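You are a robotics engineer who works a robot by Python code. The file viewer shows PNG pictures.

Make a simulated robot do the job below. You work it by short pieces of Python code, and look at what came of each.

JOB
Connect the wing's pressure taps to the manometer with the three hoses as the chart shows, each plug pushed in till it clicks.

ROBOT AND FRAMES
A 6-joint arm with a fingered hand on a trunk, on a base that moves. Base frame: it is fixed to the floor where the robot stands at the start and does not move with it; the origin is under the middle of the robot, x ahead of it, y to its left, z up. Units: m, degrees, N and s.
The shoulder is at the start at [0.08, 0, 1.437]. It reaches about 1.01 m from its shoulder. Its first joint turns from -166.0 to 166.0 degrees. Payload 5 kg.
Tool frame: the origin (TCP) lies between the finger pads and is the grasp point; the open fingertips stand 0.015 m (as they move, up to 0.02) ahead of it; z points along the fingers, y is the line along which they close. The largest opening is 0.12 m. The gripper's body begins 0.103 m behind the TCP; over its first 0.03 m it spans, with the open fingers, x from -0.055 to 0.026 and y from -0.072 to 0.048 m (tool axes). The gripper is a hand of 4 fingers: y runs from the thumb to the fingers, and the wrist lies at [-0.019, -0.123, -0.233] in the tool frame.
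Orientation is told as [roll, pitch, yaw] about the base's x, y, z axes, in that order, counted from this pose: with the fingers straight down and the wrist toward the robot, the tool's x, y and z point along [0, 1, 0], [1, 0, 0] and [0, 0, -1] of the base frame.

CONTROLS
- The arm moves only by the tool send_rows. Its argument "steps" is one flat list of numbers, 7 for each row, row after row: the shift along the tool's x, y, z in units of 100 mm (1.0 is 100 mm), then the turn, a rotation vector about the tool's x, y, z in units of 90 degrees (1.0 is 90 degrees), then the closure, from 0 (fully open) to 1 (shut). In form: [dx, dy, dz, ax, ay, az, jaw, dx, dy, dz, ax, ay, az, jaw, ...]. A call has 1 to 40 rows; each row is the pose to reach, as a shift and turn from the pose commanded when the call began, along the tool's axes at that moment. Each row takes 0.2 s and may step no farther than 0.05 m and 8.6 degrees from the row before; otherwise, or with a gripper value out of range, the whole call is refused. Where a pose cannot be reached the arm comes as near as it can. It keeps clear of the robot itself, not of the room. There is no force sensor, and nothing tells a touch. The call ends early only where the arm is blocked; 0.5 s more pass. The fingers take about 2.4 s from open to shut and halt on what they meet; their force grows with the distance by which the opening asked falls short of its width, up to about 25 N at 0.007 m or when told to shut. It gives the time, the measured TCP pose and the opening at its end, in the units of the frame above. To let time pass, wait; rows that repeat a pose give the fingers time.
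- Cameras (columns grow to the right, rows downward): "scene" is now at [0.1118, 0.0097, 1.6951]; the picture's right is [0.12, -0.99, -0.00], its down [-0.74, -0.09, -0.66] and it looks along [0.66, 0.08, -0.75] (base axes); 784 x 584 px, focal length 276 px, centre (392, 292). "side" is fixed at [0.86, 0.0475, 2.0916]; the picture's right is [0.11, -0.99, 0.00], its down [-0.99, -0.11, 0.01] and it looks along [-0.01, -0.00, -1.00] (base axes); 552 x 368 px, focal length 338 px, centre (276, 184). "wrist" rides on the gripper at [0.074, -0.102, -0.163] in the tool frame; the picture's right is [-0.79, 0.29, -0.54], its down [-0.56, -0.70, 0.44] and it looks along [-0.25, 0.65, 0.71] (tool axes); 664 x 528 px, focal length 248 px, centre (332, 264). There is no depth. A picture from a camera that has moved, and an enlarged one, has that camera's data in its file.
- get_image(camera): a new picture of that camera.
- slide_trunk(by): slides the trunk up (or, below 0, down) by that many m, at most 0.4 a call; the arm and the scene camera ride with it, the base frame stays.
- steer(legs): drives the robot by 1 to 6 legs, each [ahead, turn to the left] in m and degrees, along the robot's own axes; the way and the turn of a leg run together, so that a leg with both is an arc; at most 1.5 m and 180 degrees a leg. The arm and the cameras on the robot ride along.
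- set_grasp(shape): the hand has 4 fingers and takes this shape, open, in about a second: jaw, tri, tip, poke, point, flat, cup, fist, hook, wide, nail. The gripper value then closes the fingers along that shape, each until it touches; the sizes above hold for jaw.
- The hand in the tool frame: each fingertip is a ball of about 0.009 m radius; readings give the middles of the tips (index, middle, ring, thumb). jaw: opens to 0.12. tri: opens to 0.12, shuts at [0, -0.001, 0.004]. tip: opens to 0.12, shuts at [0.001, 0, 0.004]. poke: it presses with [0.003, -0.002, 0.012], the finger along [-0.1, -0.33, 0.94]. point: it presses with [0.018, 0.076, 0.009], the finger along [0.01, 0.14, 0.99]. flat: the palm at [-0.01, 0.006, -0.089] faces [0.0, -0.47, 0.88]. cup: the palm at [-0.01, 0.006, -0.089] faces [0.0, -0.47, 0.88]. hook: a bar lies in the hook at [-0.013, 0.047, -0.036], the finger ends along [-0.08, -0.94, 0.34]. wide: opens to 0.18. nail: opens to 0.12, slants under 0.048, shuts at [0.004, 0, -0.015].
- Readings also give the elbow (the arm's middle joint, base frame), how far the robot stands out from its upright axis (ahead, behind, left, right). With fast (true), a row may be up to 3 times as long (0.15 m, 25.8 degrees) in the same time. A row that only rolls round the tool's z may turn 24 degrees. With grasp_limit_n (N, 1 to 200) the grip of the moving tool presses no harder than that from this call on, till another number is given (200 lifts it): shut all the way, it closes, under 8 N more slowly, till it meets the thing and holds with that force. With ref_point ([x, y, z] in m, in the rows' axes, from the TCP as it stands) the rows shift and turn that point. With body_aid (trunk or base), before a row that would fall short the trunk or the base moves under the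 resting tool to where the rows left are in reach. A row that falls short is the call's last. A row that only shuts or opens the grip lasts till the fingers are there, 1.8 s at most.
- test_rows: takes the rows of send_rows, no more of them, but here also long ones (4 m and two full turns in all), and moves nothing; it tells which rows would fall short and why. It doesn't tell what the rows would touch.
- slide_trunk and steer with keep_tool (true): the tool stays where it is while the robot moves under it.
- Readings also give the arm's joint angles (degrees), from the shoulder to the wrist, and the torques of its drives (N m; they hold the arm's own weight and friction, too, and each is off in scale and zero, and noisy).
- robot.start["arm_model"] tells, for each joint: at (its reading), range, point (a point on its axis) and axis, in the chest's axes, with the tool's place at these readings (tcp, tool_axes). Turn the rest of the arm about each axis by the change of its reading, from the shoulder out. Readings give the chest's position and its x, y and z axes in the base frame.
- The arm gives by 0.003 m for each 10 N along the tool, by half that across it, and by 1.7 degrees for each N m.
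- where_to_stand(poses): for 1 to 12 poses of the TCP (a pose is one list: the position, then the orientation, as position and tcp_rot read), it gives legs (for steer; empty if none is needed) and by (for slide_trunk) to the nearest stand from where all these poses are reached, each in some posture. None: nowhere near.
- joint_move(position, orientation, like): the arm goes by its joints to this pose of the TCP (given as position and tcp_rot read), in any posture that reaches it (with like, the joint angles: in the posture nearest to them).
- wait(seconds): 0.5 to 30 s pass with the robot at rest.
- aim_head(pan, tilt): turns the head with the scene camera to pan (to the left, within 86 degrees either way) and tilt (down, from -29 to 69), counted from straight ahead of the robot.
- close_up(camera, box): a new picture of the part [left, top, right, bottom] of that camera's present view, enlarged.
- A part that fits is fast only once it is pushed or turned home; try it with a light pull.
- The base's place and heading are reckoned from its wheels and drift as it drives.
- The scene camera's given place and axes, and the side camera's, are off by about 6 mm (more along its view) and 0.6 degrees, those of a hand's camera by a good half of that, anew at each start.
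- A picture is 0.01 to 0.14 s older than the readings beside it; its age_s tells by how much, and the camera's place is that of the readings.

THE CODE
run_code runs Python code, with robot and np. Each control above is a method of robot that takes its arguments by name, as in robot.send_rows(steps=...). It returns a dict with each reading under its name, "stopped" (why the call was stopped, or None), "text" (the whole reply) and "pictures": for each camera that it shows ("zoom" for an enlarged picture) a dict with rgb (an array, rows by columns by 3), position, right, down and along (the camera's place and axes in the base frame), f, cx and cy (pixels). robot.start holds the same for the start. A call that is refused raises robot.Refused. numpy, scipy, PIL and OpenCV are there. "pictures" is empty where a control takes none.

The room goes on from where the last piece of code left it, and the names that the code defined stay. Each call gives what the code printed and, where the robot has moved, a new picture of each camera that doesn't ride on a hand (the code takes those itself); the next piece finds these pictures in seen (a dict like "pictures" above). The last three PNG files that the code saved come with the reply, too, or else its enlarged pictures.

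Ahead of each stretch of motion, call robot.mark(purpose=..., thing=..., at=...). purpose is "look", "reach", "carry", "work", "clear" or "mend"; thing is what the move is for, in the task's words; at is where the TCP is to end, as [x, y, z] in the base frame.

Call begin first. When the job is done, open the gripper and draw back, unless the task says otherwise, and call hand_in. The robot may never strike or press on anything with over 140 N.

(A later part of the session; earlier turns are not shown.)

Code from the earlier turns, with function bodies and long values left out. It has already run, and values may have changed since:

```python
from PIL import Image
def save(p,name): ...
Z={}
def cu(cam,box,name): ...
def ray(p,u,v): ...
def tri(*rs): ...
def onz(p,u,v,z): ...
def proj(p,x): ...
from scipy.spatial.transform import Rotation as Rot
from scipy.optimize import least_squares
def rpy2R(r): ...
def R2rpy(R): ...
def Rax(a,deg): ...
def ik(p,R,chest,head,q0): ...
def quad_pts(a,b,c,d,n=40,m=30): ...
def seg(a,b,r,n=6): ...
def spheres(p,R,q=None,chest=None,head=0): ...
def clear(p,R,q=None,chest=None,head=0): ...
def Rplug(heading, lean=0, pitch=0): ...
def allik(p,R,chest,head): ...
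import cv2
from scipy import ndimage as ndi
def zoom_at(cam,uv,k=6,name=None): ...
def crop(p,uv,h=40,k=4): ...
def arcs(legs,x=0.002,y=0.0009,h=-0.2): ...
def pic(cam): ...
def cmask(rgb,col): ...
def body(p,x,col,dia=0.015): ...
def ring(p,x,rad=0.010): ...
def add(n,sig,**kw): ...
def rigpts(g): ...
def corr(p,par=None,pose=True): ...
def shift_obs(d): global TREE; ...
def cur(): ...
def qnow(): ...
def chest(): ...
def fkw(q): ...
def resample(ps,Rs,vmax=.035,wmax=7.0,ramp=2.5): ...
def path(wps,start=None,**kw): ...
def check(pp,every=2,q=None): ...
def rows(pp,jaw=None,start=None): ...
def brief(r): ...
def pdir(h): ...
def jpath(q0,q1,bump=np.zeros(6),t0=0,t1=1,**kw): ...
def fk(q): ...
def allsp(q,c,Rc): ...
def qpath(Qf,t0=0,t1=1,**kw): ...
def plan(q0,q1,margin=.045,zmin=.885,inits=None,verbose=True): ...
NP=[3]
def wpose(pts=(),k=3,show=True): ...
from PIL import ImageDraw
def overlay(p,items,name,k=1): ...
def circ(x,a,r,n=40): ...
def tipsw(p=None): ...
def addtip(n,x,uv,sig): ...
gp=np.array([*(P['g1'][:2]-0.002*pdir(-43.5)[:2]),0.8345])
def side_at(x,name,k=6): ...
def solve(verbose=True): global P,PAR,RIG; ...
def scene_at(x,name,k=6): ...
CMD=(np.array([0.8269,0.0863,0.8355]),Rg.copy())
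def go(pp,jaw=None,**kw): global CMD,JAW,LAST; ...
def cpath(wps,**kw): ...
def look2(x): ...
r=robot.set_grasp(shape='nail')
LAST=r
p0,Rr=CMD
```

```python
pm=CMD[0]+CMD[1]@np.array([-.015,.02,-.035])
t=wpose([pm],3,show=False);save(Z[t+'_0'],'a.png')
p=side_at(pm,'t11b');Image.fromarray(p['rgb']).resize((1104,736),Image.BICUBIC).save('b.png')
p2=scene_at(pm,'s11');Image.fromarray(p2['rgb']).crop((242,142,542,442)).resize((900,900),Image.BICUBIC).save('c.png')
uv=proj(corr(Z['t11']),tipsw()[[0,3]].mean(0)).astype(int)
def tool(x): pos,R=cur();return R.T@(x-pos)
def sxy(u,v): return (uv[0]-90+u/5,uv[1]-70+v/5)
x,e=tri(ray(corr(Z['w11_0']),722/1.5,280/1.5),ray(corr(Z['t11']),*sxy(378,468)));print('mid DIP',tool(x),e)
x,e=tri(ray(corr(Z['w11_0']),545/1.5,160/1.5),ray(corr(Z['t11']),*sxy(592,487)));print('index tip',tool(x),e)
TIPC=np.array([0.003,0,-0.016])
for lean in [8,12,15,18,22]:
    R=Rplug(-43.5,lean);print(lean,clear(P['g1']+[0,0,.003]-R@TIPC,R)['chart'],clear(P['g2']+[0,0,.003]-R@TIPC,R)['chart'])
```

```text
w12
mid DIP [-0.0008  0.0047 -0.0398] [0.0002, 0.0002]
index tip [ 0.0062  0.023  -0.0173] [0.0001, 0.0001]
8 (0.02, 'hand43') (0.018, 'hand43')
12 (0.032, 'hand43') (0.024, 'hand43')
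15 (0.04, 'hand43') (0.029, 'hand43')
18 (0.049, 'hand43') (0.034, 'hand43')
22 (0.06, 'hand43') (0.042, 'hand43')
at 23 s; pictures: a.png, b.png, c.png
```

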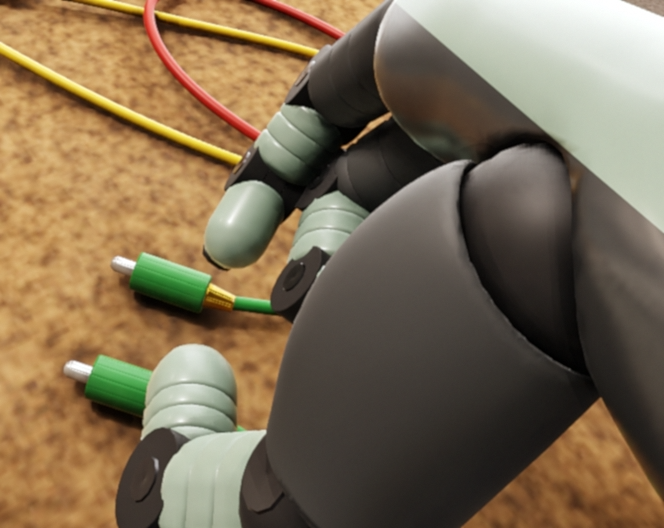

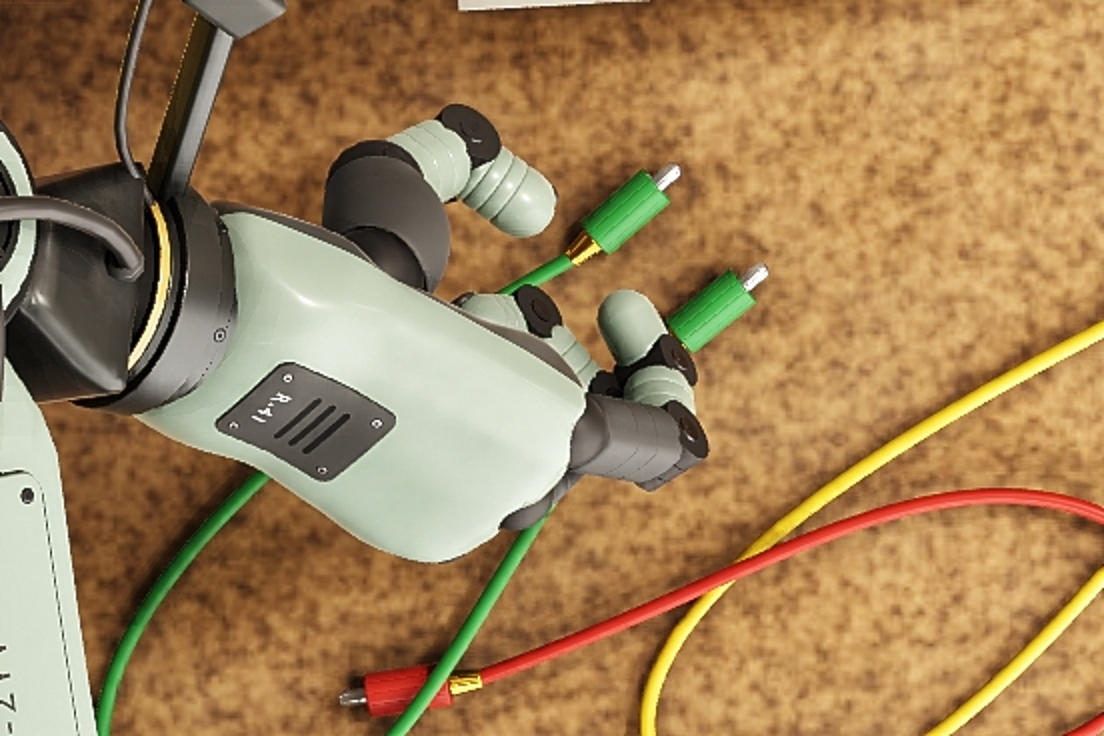

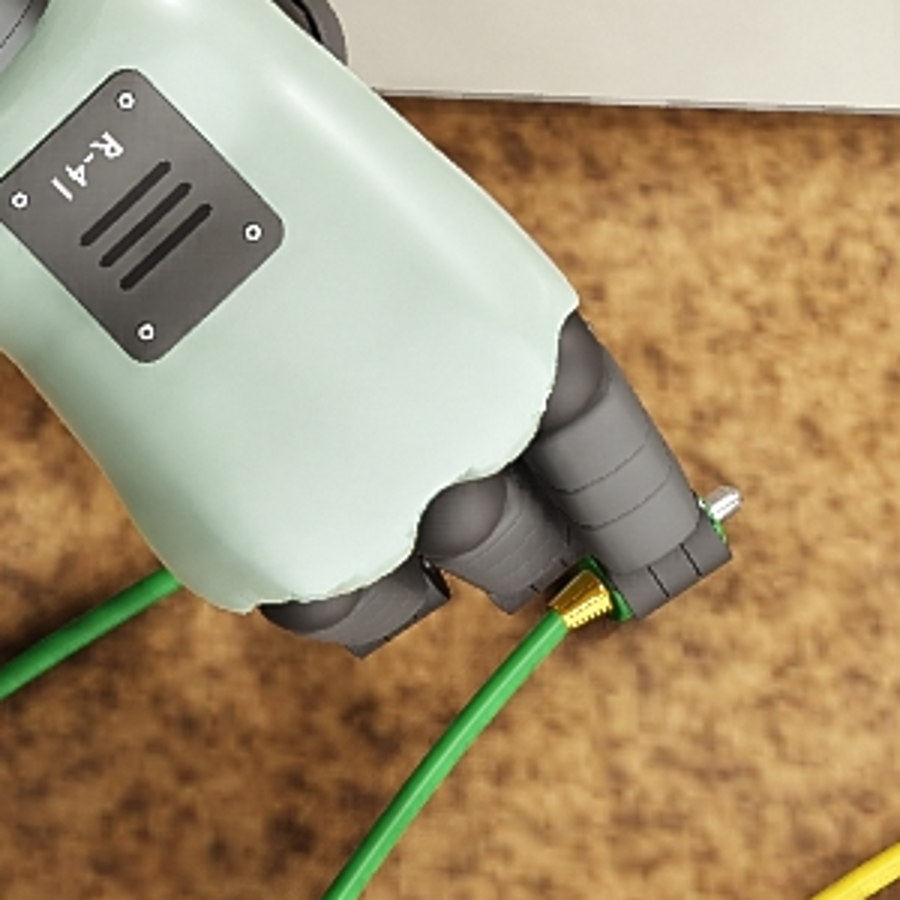

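```python
cw=corr(Z['w12_0']);cs=corr(Z['t11b'])
for nm,a,b in [('idx DIP',(243,168),(673,358)),('th IP',(146,478),(473,135)),('idx PIP',(298,85),(689,430)),('th tip',(191,391),(526,207)),('idx tip',(238,232),(626,319))]:
    x,e=tri(ray(cw,*a),ray(cs,b[0]/2,b[1]/2));print(nm,tool(x),e)
def plugpose(p,tip,rear,z,k=1):
    c=corr(p);A=onz(c,tip[0]/k,tip[1]/k,z);B=onz(c,rear[0]/k,rear[1]/k,z);d=A-B
    return A,B,np.degrees(np.arctan2(d[1],d[0])),np.linalg.norm(d)
print(plugpose(Z['t11b'],(655,187),(592,238),.8289,2),plugpose(Z['t11b'],(743,283),(679,334),.8289,2))
print(plugpose(Z['w12_0'],(136,270),(208,295),.8289))
print(onz(cw,93,376,.8289))
```

```text
idx DIP [ 0.0129  0.0409 -0.0227] [0.0001, 0.0001]
th IP [ 0.0127 -0.048  -0.0265] [0.0001, 0.0001]
idx PIP [ 0.0141  0.0595 -0.0431] [0.0007, 0.0007]
th tip [ 0.0042 -0.0218 -0.0164] [0.0, 0.0]
idx tip [ 0.0071  0.0231 -0.0196] [0.0002, 0.0002]
(array([0.8397, 0.0768, 0.8289]), array([0.8216, 0.0947, 0.8289]), np.float64(-44.6384334071199), np.float64(0.02548751612820897)) (array([0.8128, 0.0459, 0.8289]), array([0.7946, 0.0641, 0.8289]), np.float64(-45.074776659149386), np.float64(0.02574108830555871))
(array([0.811 , 0.0444, 0.8289]), array([0.7919, 0.0632, 0.8289]), np.float64(-44.65251380725314), np.float64(0.02681488448938432))
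[0.8392 0.0754 0.8289]
at 23 s; pictures: none, as the robot has not moved
```

```python
HAND=seg([0.003,-.02,-.016],[0.001,-.046,-.026],.012,3)+seg([0,-.046,-.026],[0,-.052,-.055],.013,3)+seg([0,-.05,-.065],[0.002,-.04,-.11],.022)+seg([0.004,.02,-.016],[.003,.04,-.023],.011,3)+seg([.003,.04,-.023],[.004,.058,-.043],.012,3)+seg([.004,.058,-.043],[.012,.04,-.085],.013,4)\
  +seg([-.012,.005,-.04],[-.014,.03,-.045],.012,3)+seg([-.034,.0,-.05],[-.038,.027,-.055],.012,3)+seg([-.042,.025,-.09],[.01,.03,-.09],.02,4)+seg([-.017,0,-.11],[-.019,-.06,-.155],.044)+seg([-.019,-.06,-.155],[-.019,-.123,-.233],.042)\
  +[(np.array([.076,-.107,-.171]),.021)]+seg([.074,-.108,-.175],[0,-.09,-.19],.012)
HC=np.array([c for c,r in HAND]);HR=np.array([r for c,r in HAND])
shift_obs(np.array([-.004,-.0065,.001]))
TIPC=np.array([0.004,0,-0.016]);TAB=0.822
def tcp_for(x,R): return np.array(x)-R@TIPC
hd=-44.6;Rg=Rplug(hd,13);th=pdir(hd+90)
g=np.array([0.8395,0.076,0])-0.016*pdir(hd)
w1=tcp_for(g+0.007*th+[0,0,TAB+.034],Rg);w2=tcp_for(g+0.007*th+[0,0,TAB+.020],Rg);w3=tcp_for(g+0.016*th+[0,0,TAB+.0088],Rg)
pp=cpath([(w1,Rg),(w2,Rg),(w3,Rg)],vmax=.010,wmax=4);check(pp,1)
```

```text
0 [0.82  0.094 0.871] [  27.    0. -134.] [ -10.   15.   73.  -41. -108.  152.]  c:0.058(hand44) w:0.075(wrist)
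1 [0.824 0.093 0.867] [  25.    0. -134.] [  -9.   17.   72.  -40. -108.  150.]  c:0.054(hand44) w:0.079(wrist)
2 [0.828 0.093 0.861] [  22.    0. -134.] [  -7.   18.   69.  -37. -108.  149.]  c:0.048(hand44)
3 [0.831 0.093 0.853] [  18.    0. -134.] [  -6.   20.   66.  -35. -108.  147.]  c:0.043(hand44)
4 [0.833 0.092 0.844] [  15.    0. -134.] [  -5.   22.   62.  -33. -107.  146.]  c:0.04(hand44)
5 [0.833 0.092 0.835] [  13.    0. -135.] [  -4.   23.   60.  -31. -106.  146.]  c:0.04(hand44)
6 [0.833 0.092 0.826] [  13.    0. -135.] [  -4.   24.   57.  -31. -105.  147.]  c:0.045(hand44)
7 [0.835 0.095 0.819] [  13.    0. -135.] [  -4.   25.   54.  -31. -103.  148.]  c:0.044(hand44) w:0.073(wrist)
8 [0.838 0.098 0.815] [  13.    0. -135.] [  -5.   26.   52.  -30. -102.  149.]  c:0.044(hand44) w:0.068(wrist)
9 [0.839 0.099 0.814] [  13.    0. -135.] [  -5.   26.   52.  -30. -102.  149.]  c:0.044(hand44) w:0.067(wrist)
at 23 s; pictures: none, as the robot has not moved
```

```python
Rg=Rplug(hd,10)
w1=tcp_for(g+0.007*th+[0,0,TAB+.034],Rg);w2=tcp_for(g+0.007*th+[0,0,TAB+.020],Rg);w3=tcp_for(g+0.016*th+[0,0,TAB+.0088],Rg)
pp=cpath([(w1,Rg),(w2,Rg),(w3,Rg)],vmax=.010,wmax=4);check(pp,3)
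robot.mark(purpose='mend',thing='green hose plug',at=[float(x) for x in w3])
go(pp)
t=look2(tipsw()[[0,3]].mean(0))
```

```text
0 [0.82  0.094 0.871] [  27.    0. -134.] [ -10.   15.   73.  -41. -108.  151.]  c:0.058(hand44) w:0.075(wrist)
3 [0.83  0.093 0.856] [  17.    0. -134.] [  -6.   20.   67.  -34. -109.  146.]  c:0.04(hand44)
6 [0.832 0.093 0.828] [  10.    0. -135.] [  -3.   25.   57.  -29. -106.  145.]  c:0.037(hand44)
9 [0.839 0.099 0.814] [  10.    0. -135.] [  -4.   27.   50.  -29. -103.  147.]  c:0.035(hand44) w:0.075(wrist)
t 25.7 stopped None pos [0.8399, 0.1002, 0.814] rot [9.9, -0.2, -134.6] gap 0.0269 tips [0.0036, 0.0237, -0.0159] [0.0019, -0.023, -0.0157] 
 q [-3.9, 27.2, 0.0, 50.0, -28.7, -102.7, 147.1] tq [1.61, 22.98, -0.4, 5.15, -0.94, -1.38, 0.46] chest [0.267, 0.1359, 1.4974]
 meas-cmd mm [ 1.4  0.8 -0.3] deg [-0.07  0.21 -0.  ]
w13
[[0.8239 0.0828 0.8304]
 [0.8555 0.1172 0.8297]]
at 26 s; pictures: scene, side, a.png, b.png
```

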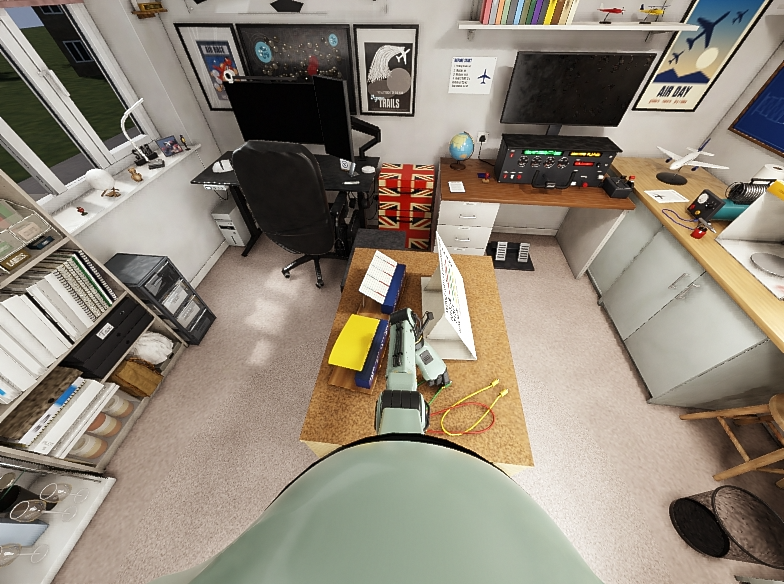

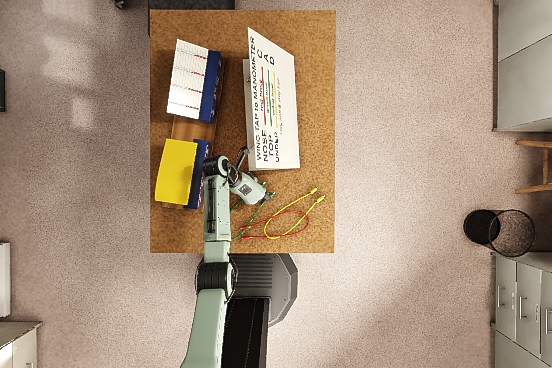

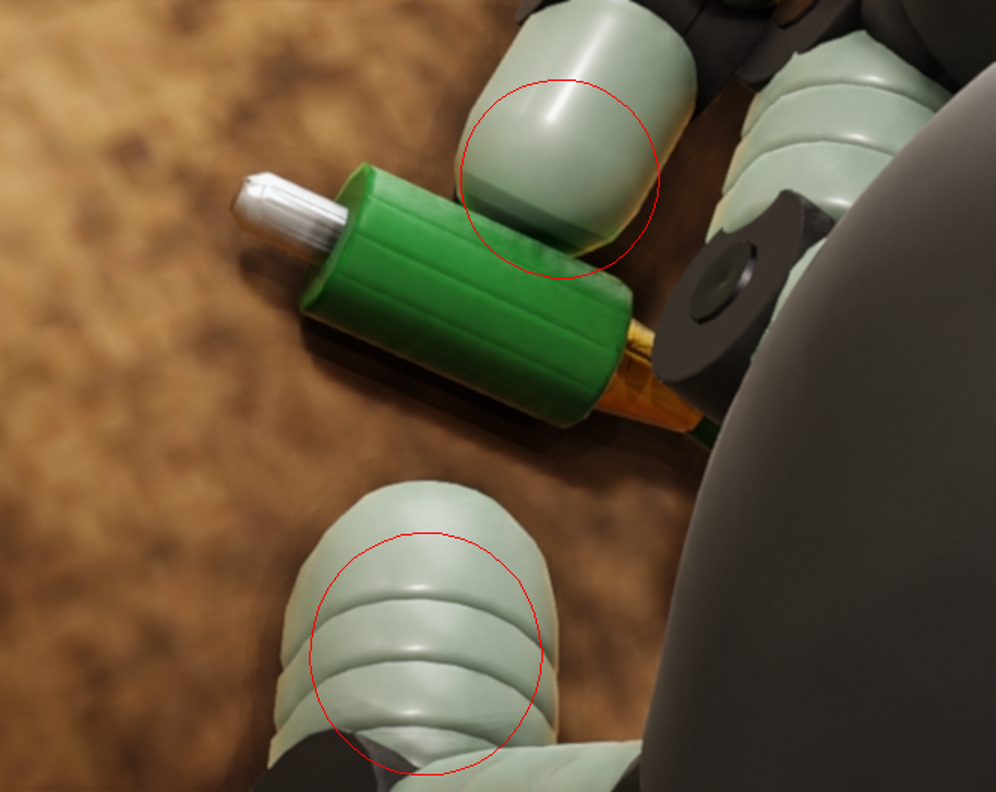

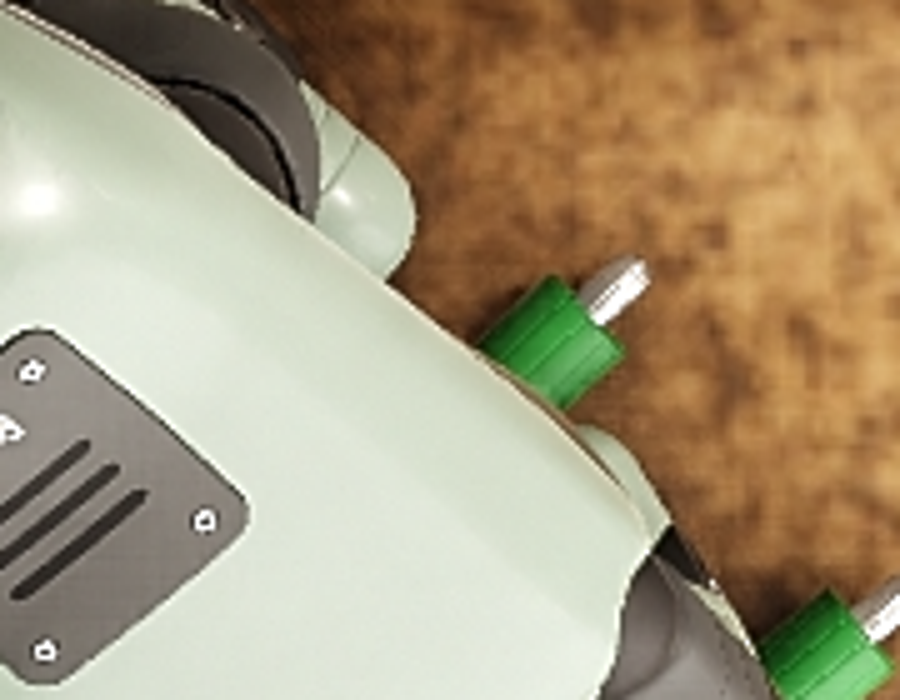

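```python
p0,Rr=CMD
go([(p0+[0,0,-.0025],Rr)])
t=look2(tipsw()[[0,3]].mean(0))
```

```text
t 26.1 stopped None pos [0.8398, 0.1003, 0.8135] rot [9.9, -0.1, -134.6] gap 0.0271 tips [0.0036, 0.0237, -0.0159] [0.0025, -0.0224, -0.0161] 
 q [-3.9, 27.3, 0.0, 49.8, -28.6, -102.5, 147.2] tq [1.31, 22.23, -0.82, 4.04, -0.53, -0.73, 0.52] chest [0.2665, 0.136, 1.4975]
 meas-cmd mm [1.3 0.9 1.7] deg [-0.    0.14 -0.  ]
w14
[[0.8238 0.0829 0.8298]
 [0.8553 0.1165 0.8298]]
at 26 s; pictures: scene, side, a.png, b.png
```

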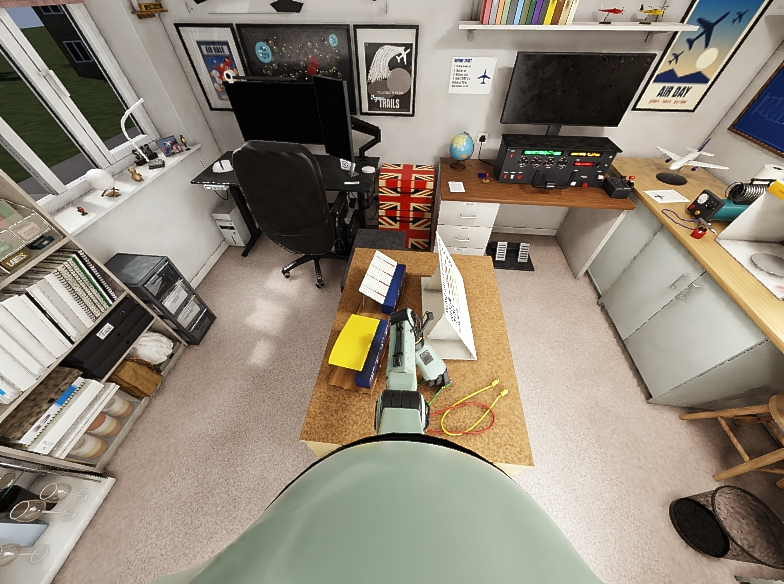

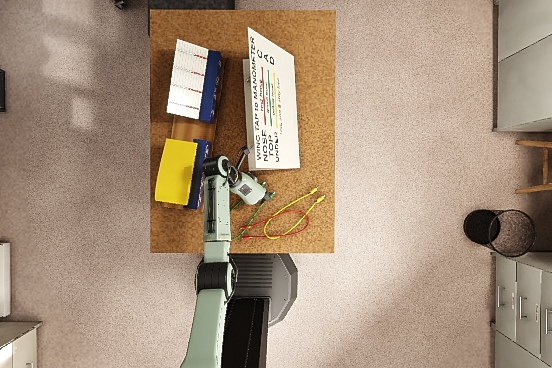

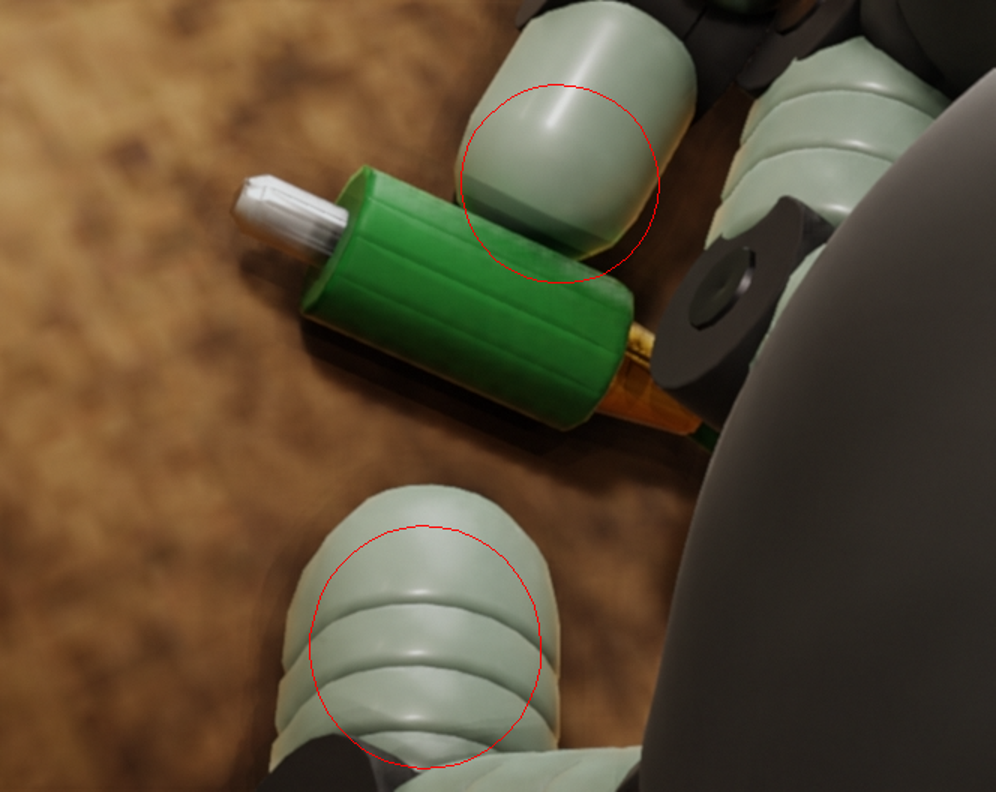

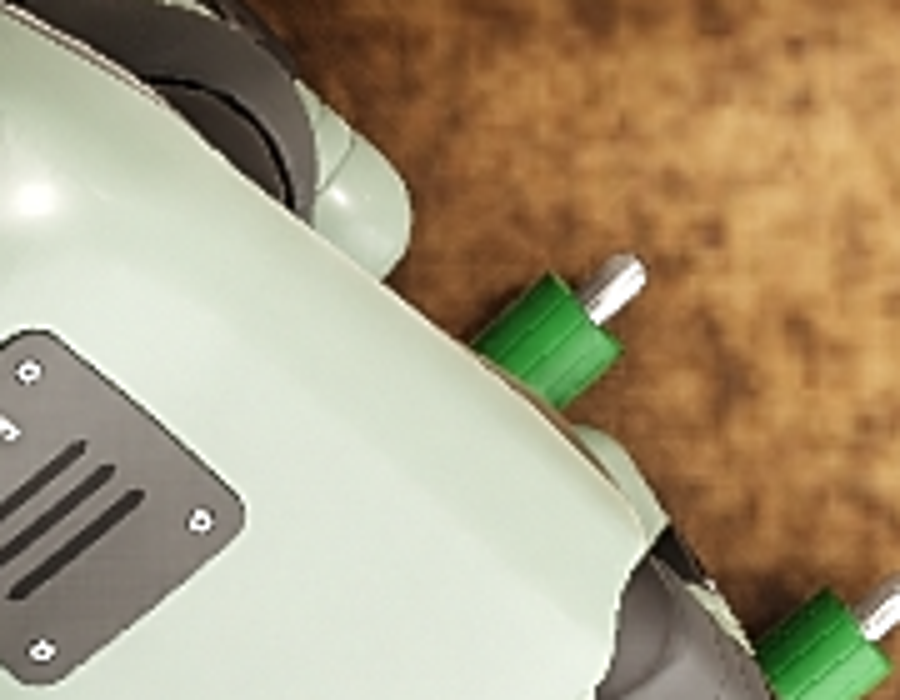

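```python
p0,Rr=CMD
go([(p0+[0,0,.0005],Rr)]*2,jaw=1,grasp_limit_n=6)
t=look2(tipsw()[[0,3]].mean(0))
```

```text
t 27.0 stopped None pos [0.8391, 0.1003, 0.8132] rot [9.9, -0.1, -134.6] gap 0.0154 tips [0.0051, 0.0136, -0.0146] [0.0025, -0.0176, -0.0169] 
 q [-3.9, 27.3, 0.0, 49.7, -28.6, -102.4, 147.3] tq [1.88, 22.4, -0.84, 4.08, -0.71, -1.18, 0.49] chest [0.2667, 0.1361, 1.4974]
 meas-cmd mm [0.6 0.9 0.9] deg [-0.    0.14 -0.  ]
w15
[[0.8314 0.0889 0.8285]
 [0.8512 0.1132 0.8302]]
at 27 s; pictures: scene, side, a.png, b.png
```

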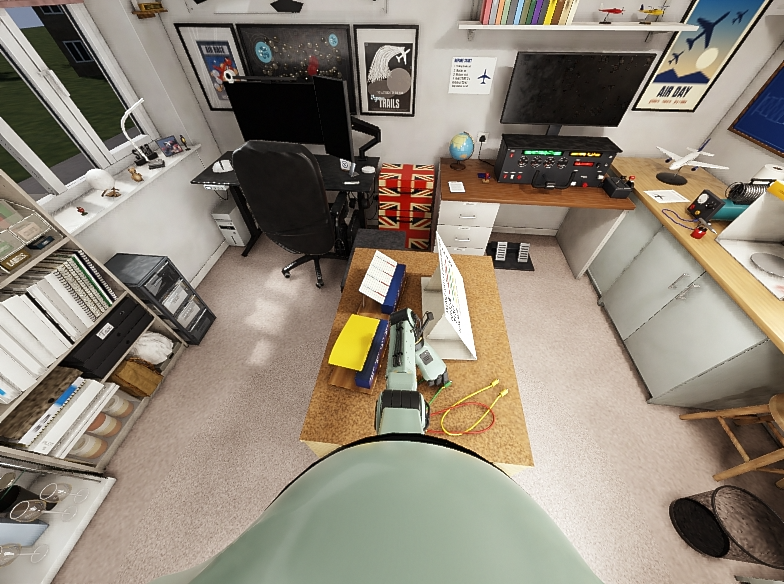

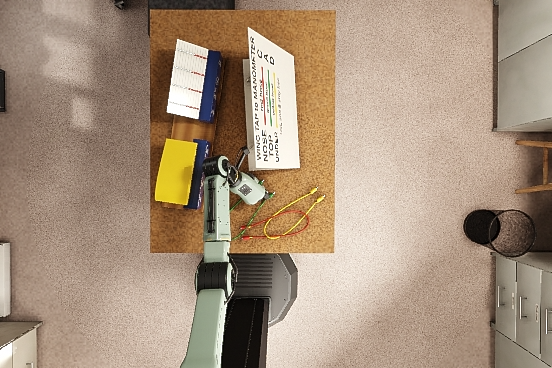

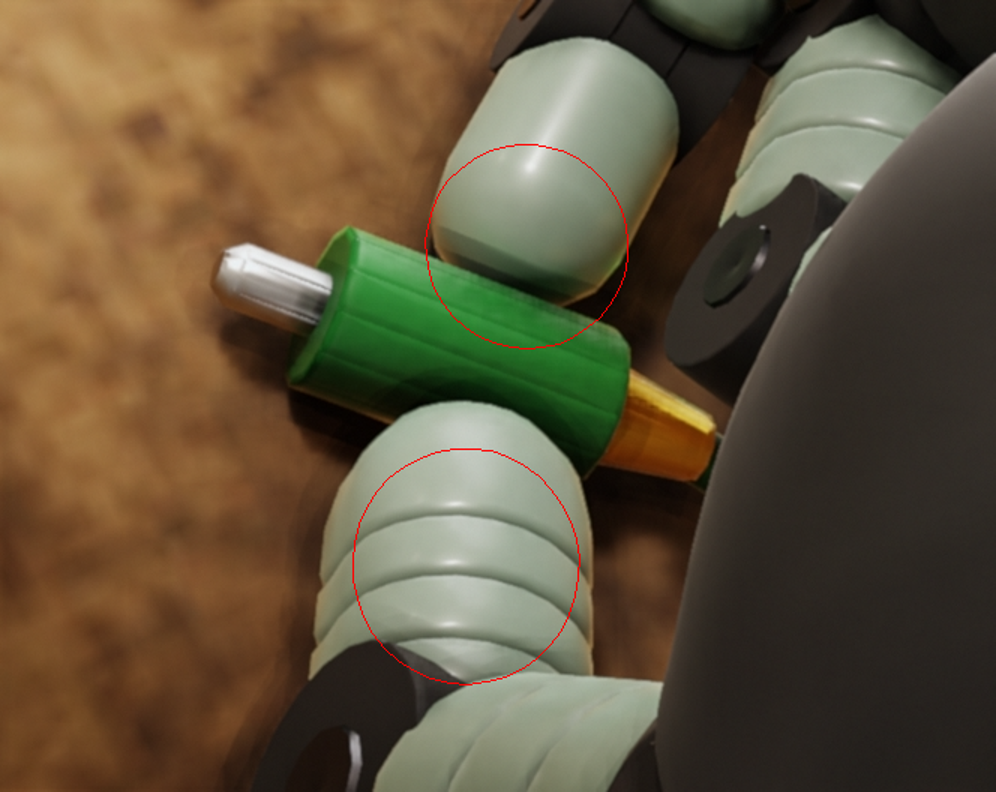

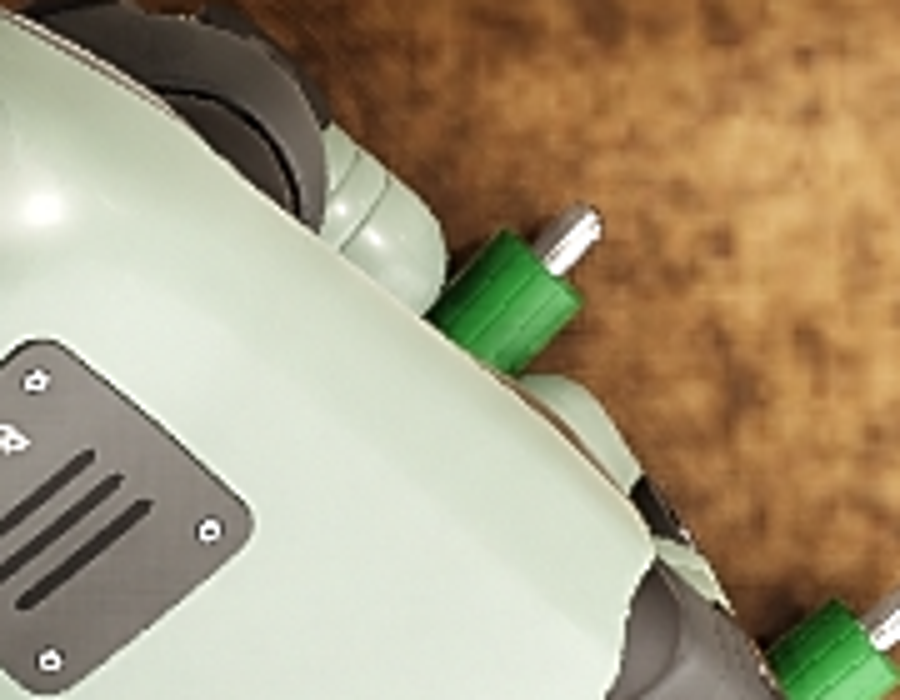

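```python
robot.mark(purpose='carry',thing='green hose plug',at=[0.8225,0.288,0.845])
p0,Rr=CMD
pp=[(p0+[0,0,z]+b*np.array([-1,0.3,0]),Rr) for z,b in [(.004,0),(.012,0),(.020,.003),(.028,.009),(.036,.018),(.040,.024)]];check(pp,2)
go(pp,jaw=1)
t=look2(tipsw()[[0,3]].mean(0))
```

```text
0 [0.839 0.099 0.816] [  10.    0. -135.] [  -4.   27.   51.  -29. -103.  147.]  c:0.035(hand44) w:0.077(wrist)
2 [0.836 0.1   0.832] [  10.    0. -135.] [  -4.   25.   56.  -29. -107.  145.]  c:0.042(hand44)
4 [0.821 0.105 0.848] [  10.    0. -135.] [  -5.   22.   64.  -30. -111.  143.]  c:0.04(hand44)
5 [0.815 0.107 0.852] [  10.    0. -135.] [  -5.   21.   67.  -30. -112.  143.]  c:0.041(hand44)
t 28.6 stopped None pos [0.8148, 0.1046, 0.8518] rot [10.0, 0.1, -134.6] gap 0.0089 tips [0.0047, 0.013, -0.0146] [0.0035, -0.0179, -0.0173] 
 q [-4.9, 20.9, 0.0, 66.7, -29.8, -112.2, 142.7] tq [0.9, 21.03, -0.75, 5.59, -1.04, -1.36, 0.54] chest [0.2667, 0.136, 1.4974]
 meas-cmd mm [ 0.3 -2.  -0.5] deg [ 0.07 -0.07  0.  ]
w16
[[0.8071 0.0939 0.867 ]
 [0.8277 0.117  0.8695]]
at 29 s; pictures: scene, side, a.png, b.png
```

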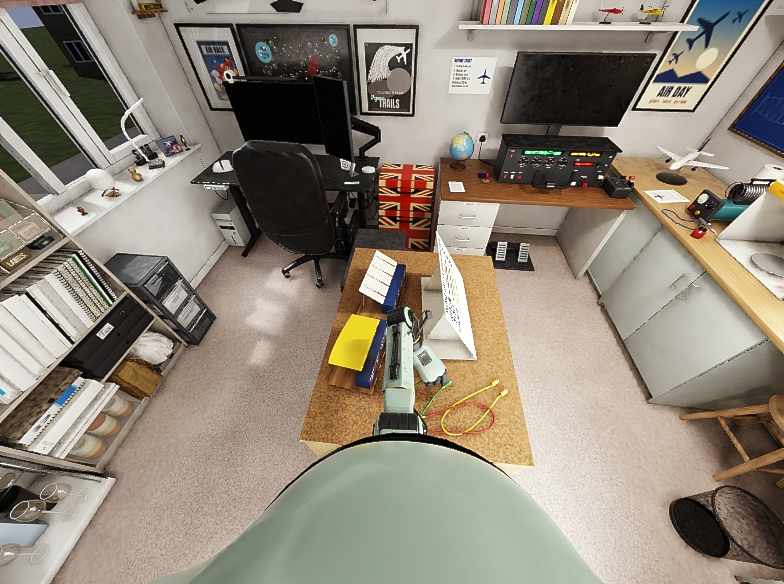

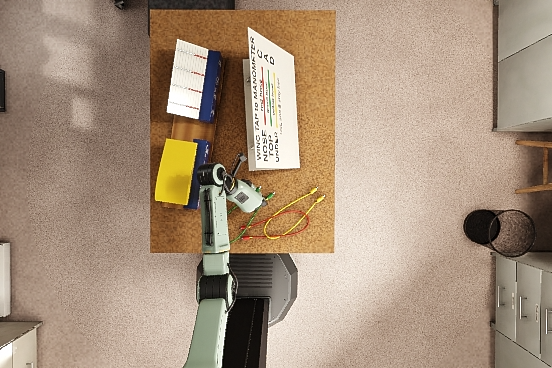

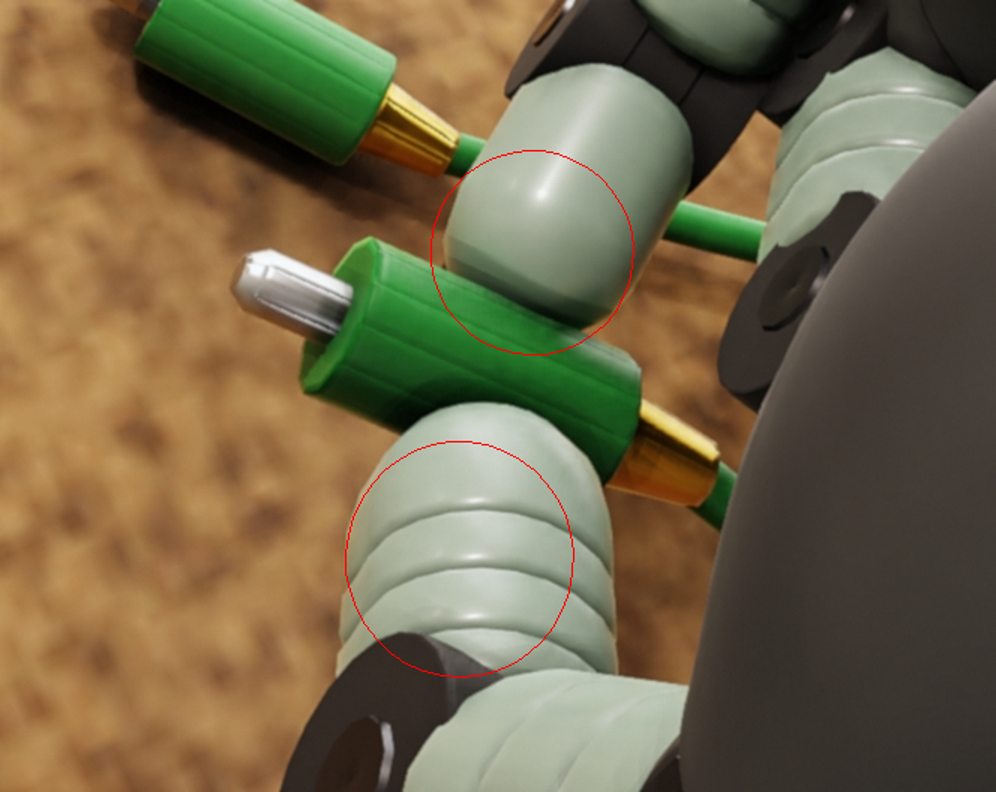

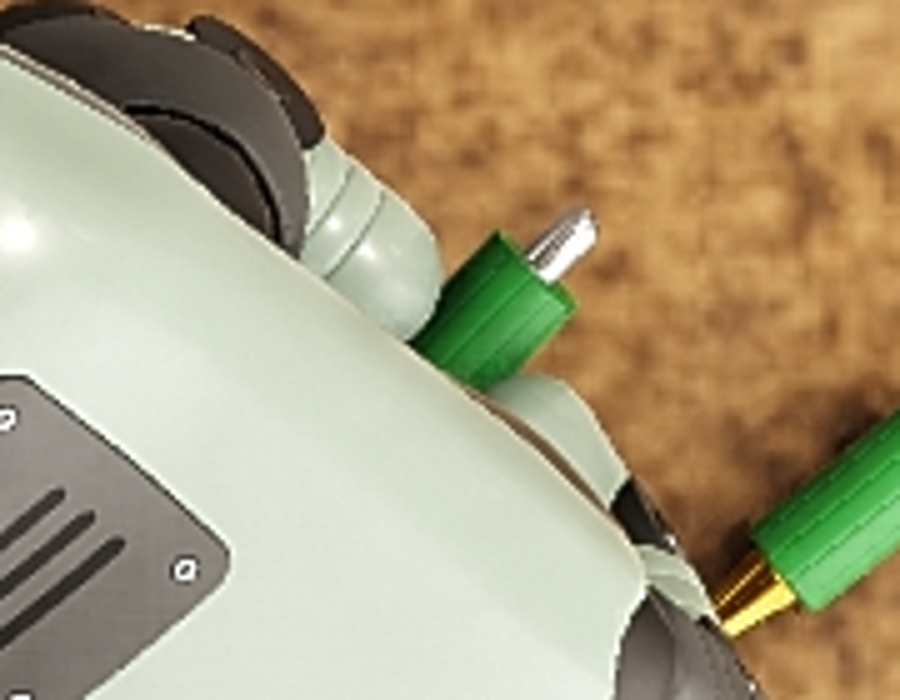

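```python
RB,LB,RP,LP=0.00675,0.0258,0.0026,0.0092
def plug_contour(c,F,a,nocc=None):
    # F: centre of the body's front face, a: unit axis toward the pin. returns pixel points and pixel normals
    o=c['position'];v=F-o;v/=np.linalg.norm(v);e1=np.cross(a,v);e1/=np.linalg.norm(e1);e2=np.cross(e1,a)  # e2 points away from camera
    if e2@v<0: e2=-e2
    out=[]
    def addl(p,q,kind): out.append((p,q,kind))
    for s in (1,-1):
        for t in np.linspace(.0012,LB-.0012,16): addl(F-a*t+s*e1*RB,a,'body')
        for t in np.linspace(.0032,LP-.002,6): addl(F+a*t+s*e1*RP,a,'pin')
    front_vis=(o-F)@a>0
    for ph in np.radians(np.linspace(-75,75,13)):
        for sg,kind in ((1,'far'),(-1,'near')):
            rad=np.sin(ph)*e1+sg*np.cos(ph)*e2;tan=np.cross(a,rad)
            if kind=='near' or (front_vis and abs(np.sin(ph))*RB>RP+.0006): addl(F+rad*(RB-.0002),tan,'front'+kind)
            if kind=='near' and (abs(np.sin(ph))>.7 or (o-(F-a*LB))@a>0): addl(F-a*LB+rad*(RB-.0002),tan,'rear')
    for ph in np.radians([-25,0,25]):
        rad=np.sin(ph)*e1+(1 if (o-F-a*LP)@a>0 else -1)*np.cos(ph)*e2;addl(F+a*LP+rad*.0014,np.cross(a,rad),'tip')
    X=np.array([x[0] for x in out]);T_=np.array([x[1] for x in out]);K=np.array([x[2] for x in out])
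    U=projn(c,X);D=projn(c,X+T_*1e-4)-U;D/=np.linalg.norm(D,axis=1)[:,None]+1e-12
    return X,U,np.c_[-D[:,1],D[:,0]],K
def projn(c,X):
    d=X-c['position'];z=d@c['along'];return np.c_[c['cx']+c['f']*(d@c['right'])/z,c['cy']+c['f']*(d@c['down'])/z]
def edge_search(lab,U,N,w):
    ts=np.arange(-w,w+.01,.5);pts=U[:,None,:]+N[:,None,:]*ts[None,:,None];Tn=np.c_[N[:,1],-N[:,0]]
    prof=0
    for k in (-1.5,0,1.5):
        q=pts+Tn[:,None,:]*k
        prof=prof+np.stack([ndi.map_coordinates(lab[...,i],[q[...,1]-.5,q[...,0]-.5],order=1,mode='nearest') for i in range(3)],-1)/3
    g=np.linalg.norm(np.gradient(prof,axis=1),axis=2)*2
    i=(g*np.exp(-(ts/w)**2*.7)).argmax(1);return pts[np.arange(len(U)),i],g[np.arange(len(U)),i]
def tolab(rgb):
    l=cv2.cvtColor(rgb,cv2.COLOR_RGB2LAB).astype(float);l[...,0]*=.5;return ndi.gaussian_filter(l,(1,1,0))
def fit_plug(p,F,a,grip=None,balls=(),zfix=None,name=None,ws=(10,6,4,3),c=None):
    c=c or corr(p);lab=tolab(p['rgb']);a=np.array(a,float)/np.linalg.norm(a);F=np.array(F,float)
    for w in ws:
        X,U,N,K=plug_contour(c,F,a);ok=(U[:,0]>5)&(U[:,1]>5)&(U[:,0]<lab.shape[1]-5)&(U[:,1]<lab.shape[0]-5)
        for b,r in balls:
            d=X-c['position'];d/=np.linalg.norm(d,axis=1)[:,None];ok&=np.linalg.norm(np.cross(b-c['position'],d),axis=1)>r
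        E,g=edge_search(lab,U,N,w);ok&=g>0.8;wt=np.where(K=='frontnear',.6,1.)*ok
        b1=np.cross(a,[.1,.2,1]);b1/=np.linalg.norm(b1);b2=np.cross(a,b1)
        def un(x): aa=a+b1*x[3]+b2*x[4];return F+x[:3]*.01,aa/np.linalg.norm(aa)
        def f(x):
            Fx,ax=un(x);_,U2,_,K2=plug_contour(c,Fx,ax)
            if len(U2)!=len(U): U2=projn(c,Fx+(X-F)@Rot.align_vectors([ax],[a])[0].as_matrix().T)
            r=list(((U2-E)*N).sum(1)*wt/1.2)
            if grip is not None: r+=list(np.cross(grip-Fx,ax)/.0008)
            if zfix is not None: r+=[(Fx[2]-zfix)/.0001,ax[2]/.01]
            return np.array(r+list(x*.1))
        s=least_squares(f,np.zeros(5),loss='cauchy',f_scale=1.5,diff_step=None,x_scale=1);F,a=un(s.x)
    if name:
        k=2;im=Image.fromarray(p['rgb']).resize((p['rgb'].shape[1]*k,p['rgb'].shape[0]*k),Image.BICUBIC);d=ImageDraw.Draw(im);X,U2,N2,K2=plug_contour(c,F,a)
        for u,n_ in zip(U2*k,N2): d.line([u[0]-3*n_[1],u[1]+3*n_[0],u[0]+3*n_[1],u[1]-3*n_[0]],fill='magenta')
        for u in E[ok]*k: d.point(tuple(u),fill='cyan')
        m=U2.mean(0)*k;im.crop((int(m[0]-400),int(m[1]-300),int(m[0]+400),int(m[1]+300))).save(name)
    return F,a,np.sqrt(np.mean(s.fun[:len(U)][ok]**2)),ok.sum()
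def toolcam(p):
    c=corr(p,pose=False);pos,R=p['tcp'];q=dict(c)
    q.update(position=R.T@(c['position']-pos),right=R.T@c['right'],down=R.T@c['down'],along=R.T@c['along']);return q
def held(p,front_px,rear_px=None,a0=(1,0,0),name='a.png',k=1):
    c=toolcam(p);tp=p['tips'];mid=(tp[0]+tp[3])/2+[0,.001,0]
    o,d=ray(c,front_px[0]/k,front_px[1]/k);F=o+d*(mid[1]-o[1])/d[1] if False else o+d*((mid+[.016,0,0]-o)@d)
    a=np.array(a0,float)
    if rear_px is not None:
        o2,d2=ray(c,rear_px[0]/k,rear_px[1]/k);nn=np.cross(d,d2);nn/=np.linalg.norm(nn);a=a-nn*(a@nn)
    F,a,rms,n=fit_plug(p,F,a,grip=mid,balls=[(tp[3]+[0,.001,0],.0125),(tp[0],.0105)],name=name,c=c)
    print('F',F,'axis',a,'lean',np.degrees(np.arctan2(-a[2],a[0])).round(1),'yaw',np.degrees(np.arcsin(a[1])).round(1),'rms',round(rms,2),n,'mid',mid,'grip behind front',((F-mid)@a).round(4),'off',(mid-F-a*((mid-F)@a)).round(4))
    return F,a
print(toolcam(Z['w16_0'])['position'],toolcam(Z['w15_0'])['position'],toolcam(Z['w11_0'])['position'])
Fh,ah=held(Z['w16_0'],(340,313),(625,428),k=1.5)
held(Z['w15_0'],(322,305),(612,410),k=1.5,name='b.png')
```

```text
[ 0.0762 -0.0991 -0.1641] [ 0.0775 -0.0987 -0.1639] [ 0.0773 -0.0977 -0.1631]
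F [ 0.0197 -0.0035 -0.0147] axis [ 0.987 -0.148  0.063] lean -3.6 yaw -8.5 rms 0.51 52 mid [ 0.0041 -0.0014 -0.0159] grip behind front 0.0158 off [-0.     -0.0002 -0.0002]
F [ 0.021  -0.0028 -0.0136] axis [ 0.976  -0.145   0.1624] lean -9.4 yaw -8.3 rms 0.73 54 mid [ 0.0038 -0.001  -0.0158] grip behind front 0.0174 off [-0.0002 -0.0007  0.0006]
at 29 s; pictures: a.png, b.png
```

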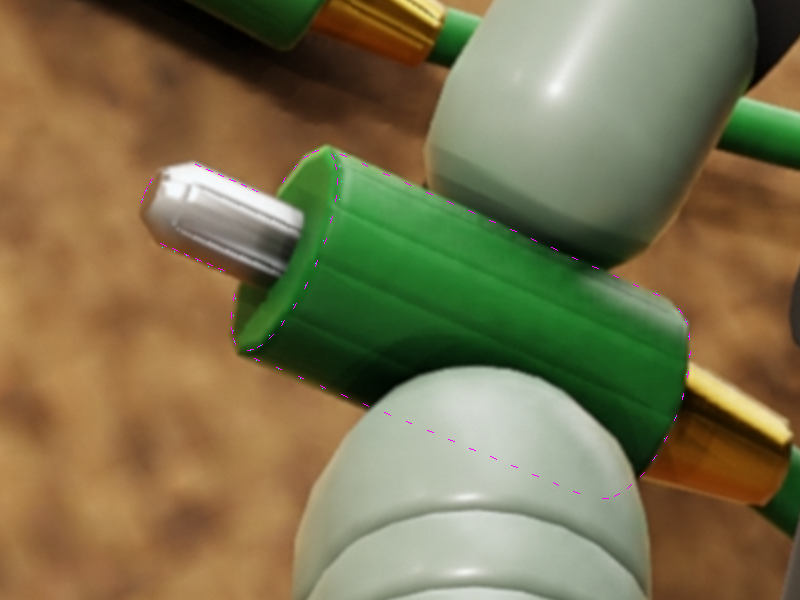

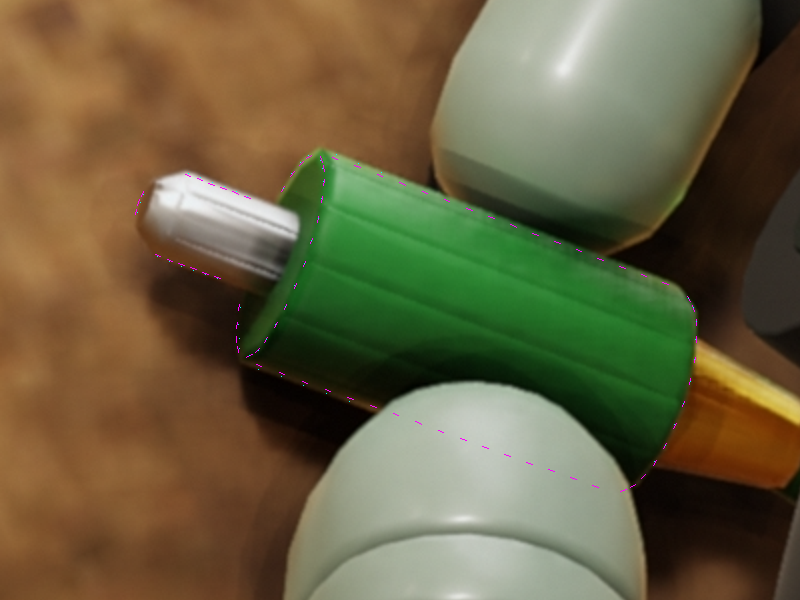

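```python
ws=[p for k,p in Z.items() if p.get('cam')=='wrist' and 'tcp' in p and '_' not in k]
cp=np.array([p['tcp'][1].T@(p['position']-p['tcp'][0]) for p in ws]);print(cp.mean(0),cp.std(0))
def Bm(p):
    B=np.array([p['right'],p['down'],p['along']]).T;u,_,v=np.linalg.svd(B);return u@v
cr=Rot.from_matrix([p['tcp'][1].T@Bm(p) for p in ws]);CRM=cr.mean().as_matrix();print(CRM.T,np.degrees((cr*cr.mean().inv()).as_rotvec().std(0)))
CPM=np.clip(cp.mean(0),np.array([.074,-.102,-.163])-.0005,np.array([.074,-.102,-.163])+.0005);print(CPM)
def toolcam(p):
    q=dict(p);q.update(position=CPM,right=CRM[:,0],down=CRM[:,1],along=CRM[:,2],ep=1);return corr(q,pose=False)
def held(p,front_px=None,rear_px=None,init=None,name='a.png',k=1,**kw):
    c=toolcam(p);tp=p['tips'];mid=(tp[0]+tp[3])/2+[0,.001,0]
    if init is None:
        o,d=ray(c,front_px[0]/k,front_px[1]/k);F=o+d*((mid+[.016,0,0]-o)@d);a=np.array([1.,0,0])
        o2,d2=ray(c,rear_px[0]/k,rear_px[1]/k);nn=np.cross(d,d2);nn/=np.linalg.norm(nn);a=a-nn*(a@nn)
    else: F,a=init
    F,a,rms,n=fit_plug(p,F,a,grip=mid,balls=[(tp[3]+[0,.001,0],.0125),(tp[0],.0105)],name=name,c=c,**kw)
    print('F',F,'axis',a,'lean',np.degrees(np.arctan2(a[2],a[0])).round(1),'yaw',np.degrees(np.arcsin(a[1])).round(1),'rms',round(rms,2),n,'mid',mid,'grip behind front',((F-mid)@a).round(4),'off',(mid-F-a*((mid-F)@a)).round(4))
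    return F,a
Fh,ah=held(Z['w16_0'],(340,313),(625,428),k=1.5,name=None)
def Rins(a,pitch=0):
    # hand orientation that lays the held plug's axis a (tool axes) on the ports' axis
    Rb=Rplug(RIG['psi']+90,0,pitch);return Rb@Rot.align_vectors([[1,0,0]],[a])[0].as_matrix()
def tcp_ins(port,gap,R,F,off=(0,0)):
    # gap: pin tip to face
    return P[port]+P['u']*off[0]+np.array([0,0,off[1]])-P['n']*(gap+LP)-R@F
Ri=Rins(ah,0);print(R2rpy(Ri))
pe=tcp_ins('TOP',.085,Ri,Fh)+[0,0,.012]
Rm=Rplug(22,10,0)
pp=cpath([([.80,.14,.86],Rm),(pe,Ri)],vmax=.025,wmax=7.5);check(pp)
```

```text
[ 0.0746 -0.1013 -0.1636] [0.0009 0.0008 0.0011]
[[-0.7901  0.2878 -0.5412]
 [-0.5589 -0.7009  0.4432]
 [-0.2518  0.6526  0.7146]] [0.056  0.0976 0.051 ]
[ 0.0745 -0.1015 -0.1635]
F [ 0.0206 -0.0035 -0.0144] axis [ 0.9875 -0.1452  0.0605] lean 3.5 yaw -8.3 rms 0.51 52 mid [ 0.0041 -0.0014 -0.0159] grip behind front 0.0167 off [-0.     -0.0004 -0.0005]
[  3.4684   0.2533 -10.4476]
0 [0.814 0.107 0.853] [  10.    0. -133.] [  -5.   20.   68.  -30. -112.  142.]  c:0.044(hand44)
2 [0.809 0.111 0.855] [  10.    0. -122.] [  -7.   16.   75.  -34. -109.  132.]  c:0.065(hand44)
4 [0.805 0.117 0.857] [  10.    0. -108.] [  -9.   10.   83.  -37. -104.  120.] 
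6 [0.802 0.125 0.859] [ 10.   0. -94.] [-10.   5.  89. -38. -97. 108.] 
8 [0.8   0.133 0.86 ] [ 10.  -0. -79.] [-10.   1.  95. -38. -89.  96.] 
10 [0.8   0.142 0.86 ] [ 10.  -0. -65.] [ -9.  -3.  99. -35. -81.  83.] 
12 [0.802 0.152 0.86 ] [  8.  -1. -51.] [ -7.  -5. 101. -31. -73.  69.] 
14 [0.806 0.165 0.859] [  6.  -1. -37.] [ -5.  -6. 102. -25. -67.  53.] 
16 [0.812 0.178 0.858] [  5.  -0. -23.] [ -3.  -6. 102. -17. -62.  36.] 
18 [0.818 0.189 0.857] [  4.   0. -12.] [ -1.  -5. 101.  -9. -61.  21.] 
19 [0.819 0.191 0.857] [  3.   0. -10.] [ -1.  -5. 101.  -8. -60.  19.]
at 29 s; pictures: none, as the robot has not moved
```

```python
def wpose(pts=(),k=3,show=True):
    NP[0]+=1;tag='w%d'%NP[0];w=pic('wrist');pos,R=cur()
    Bn=Rot.from_matrix([Bm(w),R@CRM]).mean().as_matrix();cn=(w['position']+pos+R@CPM)/2
    fix=dict(position=cn,right=Bn[:,0],down=Bn[:,1],along=Bn[:,2],pose=tag,ep=1,tcp=(pos,R),tips=np.array(LAST['fingertips']),cmd=CMD)
    w.update(fix);Z[tag]=w
    if show: save(w,'a.png')
    for i,x in enumerate(pts):
        kk=k[i] if np.ndim(k) else k
        p=zoom_at('wrist',proj(corr(w),x),kk,tag+'_%d'%i);p.update(fix)
        if show and i<2: save(p,'bc'[i]+'.png')
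    print(tag);return tag
def tipmid(): return tipsw()[[0,3]].mean(0)
robot.mark(purpose='carry',thing='green hose plug',at=[float(x) for x in tcp_ins('TOP',0,Ri,Fh)])
go(pp,jaw=1,grasp_limit_n=12)
t=wpose([P['TOP'],tipmid(),P['TAIL'],P['C']],[2.5,6,4,5])
```

```text
t 32.9 stopped None pos [0.818, 0.1901, 0.8575] rot [3.7, 0.1, -10.4] gap 0.0077 tips [0.0051, 0.011, -0.0134] [0.0045, -0.0161, -0.0168] 
 q [-0.8, -4.8, 0.0, 101.3, -7.9, -60.3, 19.3] tq [1.97, 12.15, -0.71, 8.01, 0.0, 1.96, 0.61] chest [0.2668, 0.136, 1.4974]
 meas-cmd mm [-0.9 -0.7  0.8] deg [ 0.2  -0.19  0.05]
w17
at 35 s; pictures: scene, side, a.png, b.png, c.png
```

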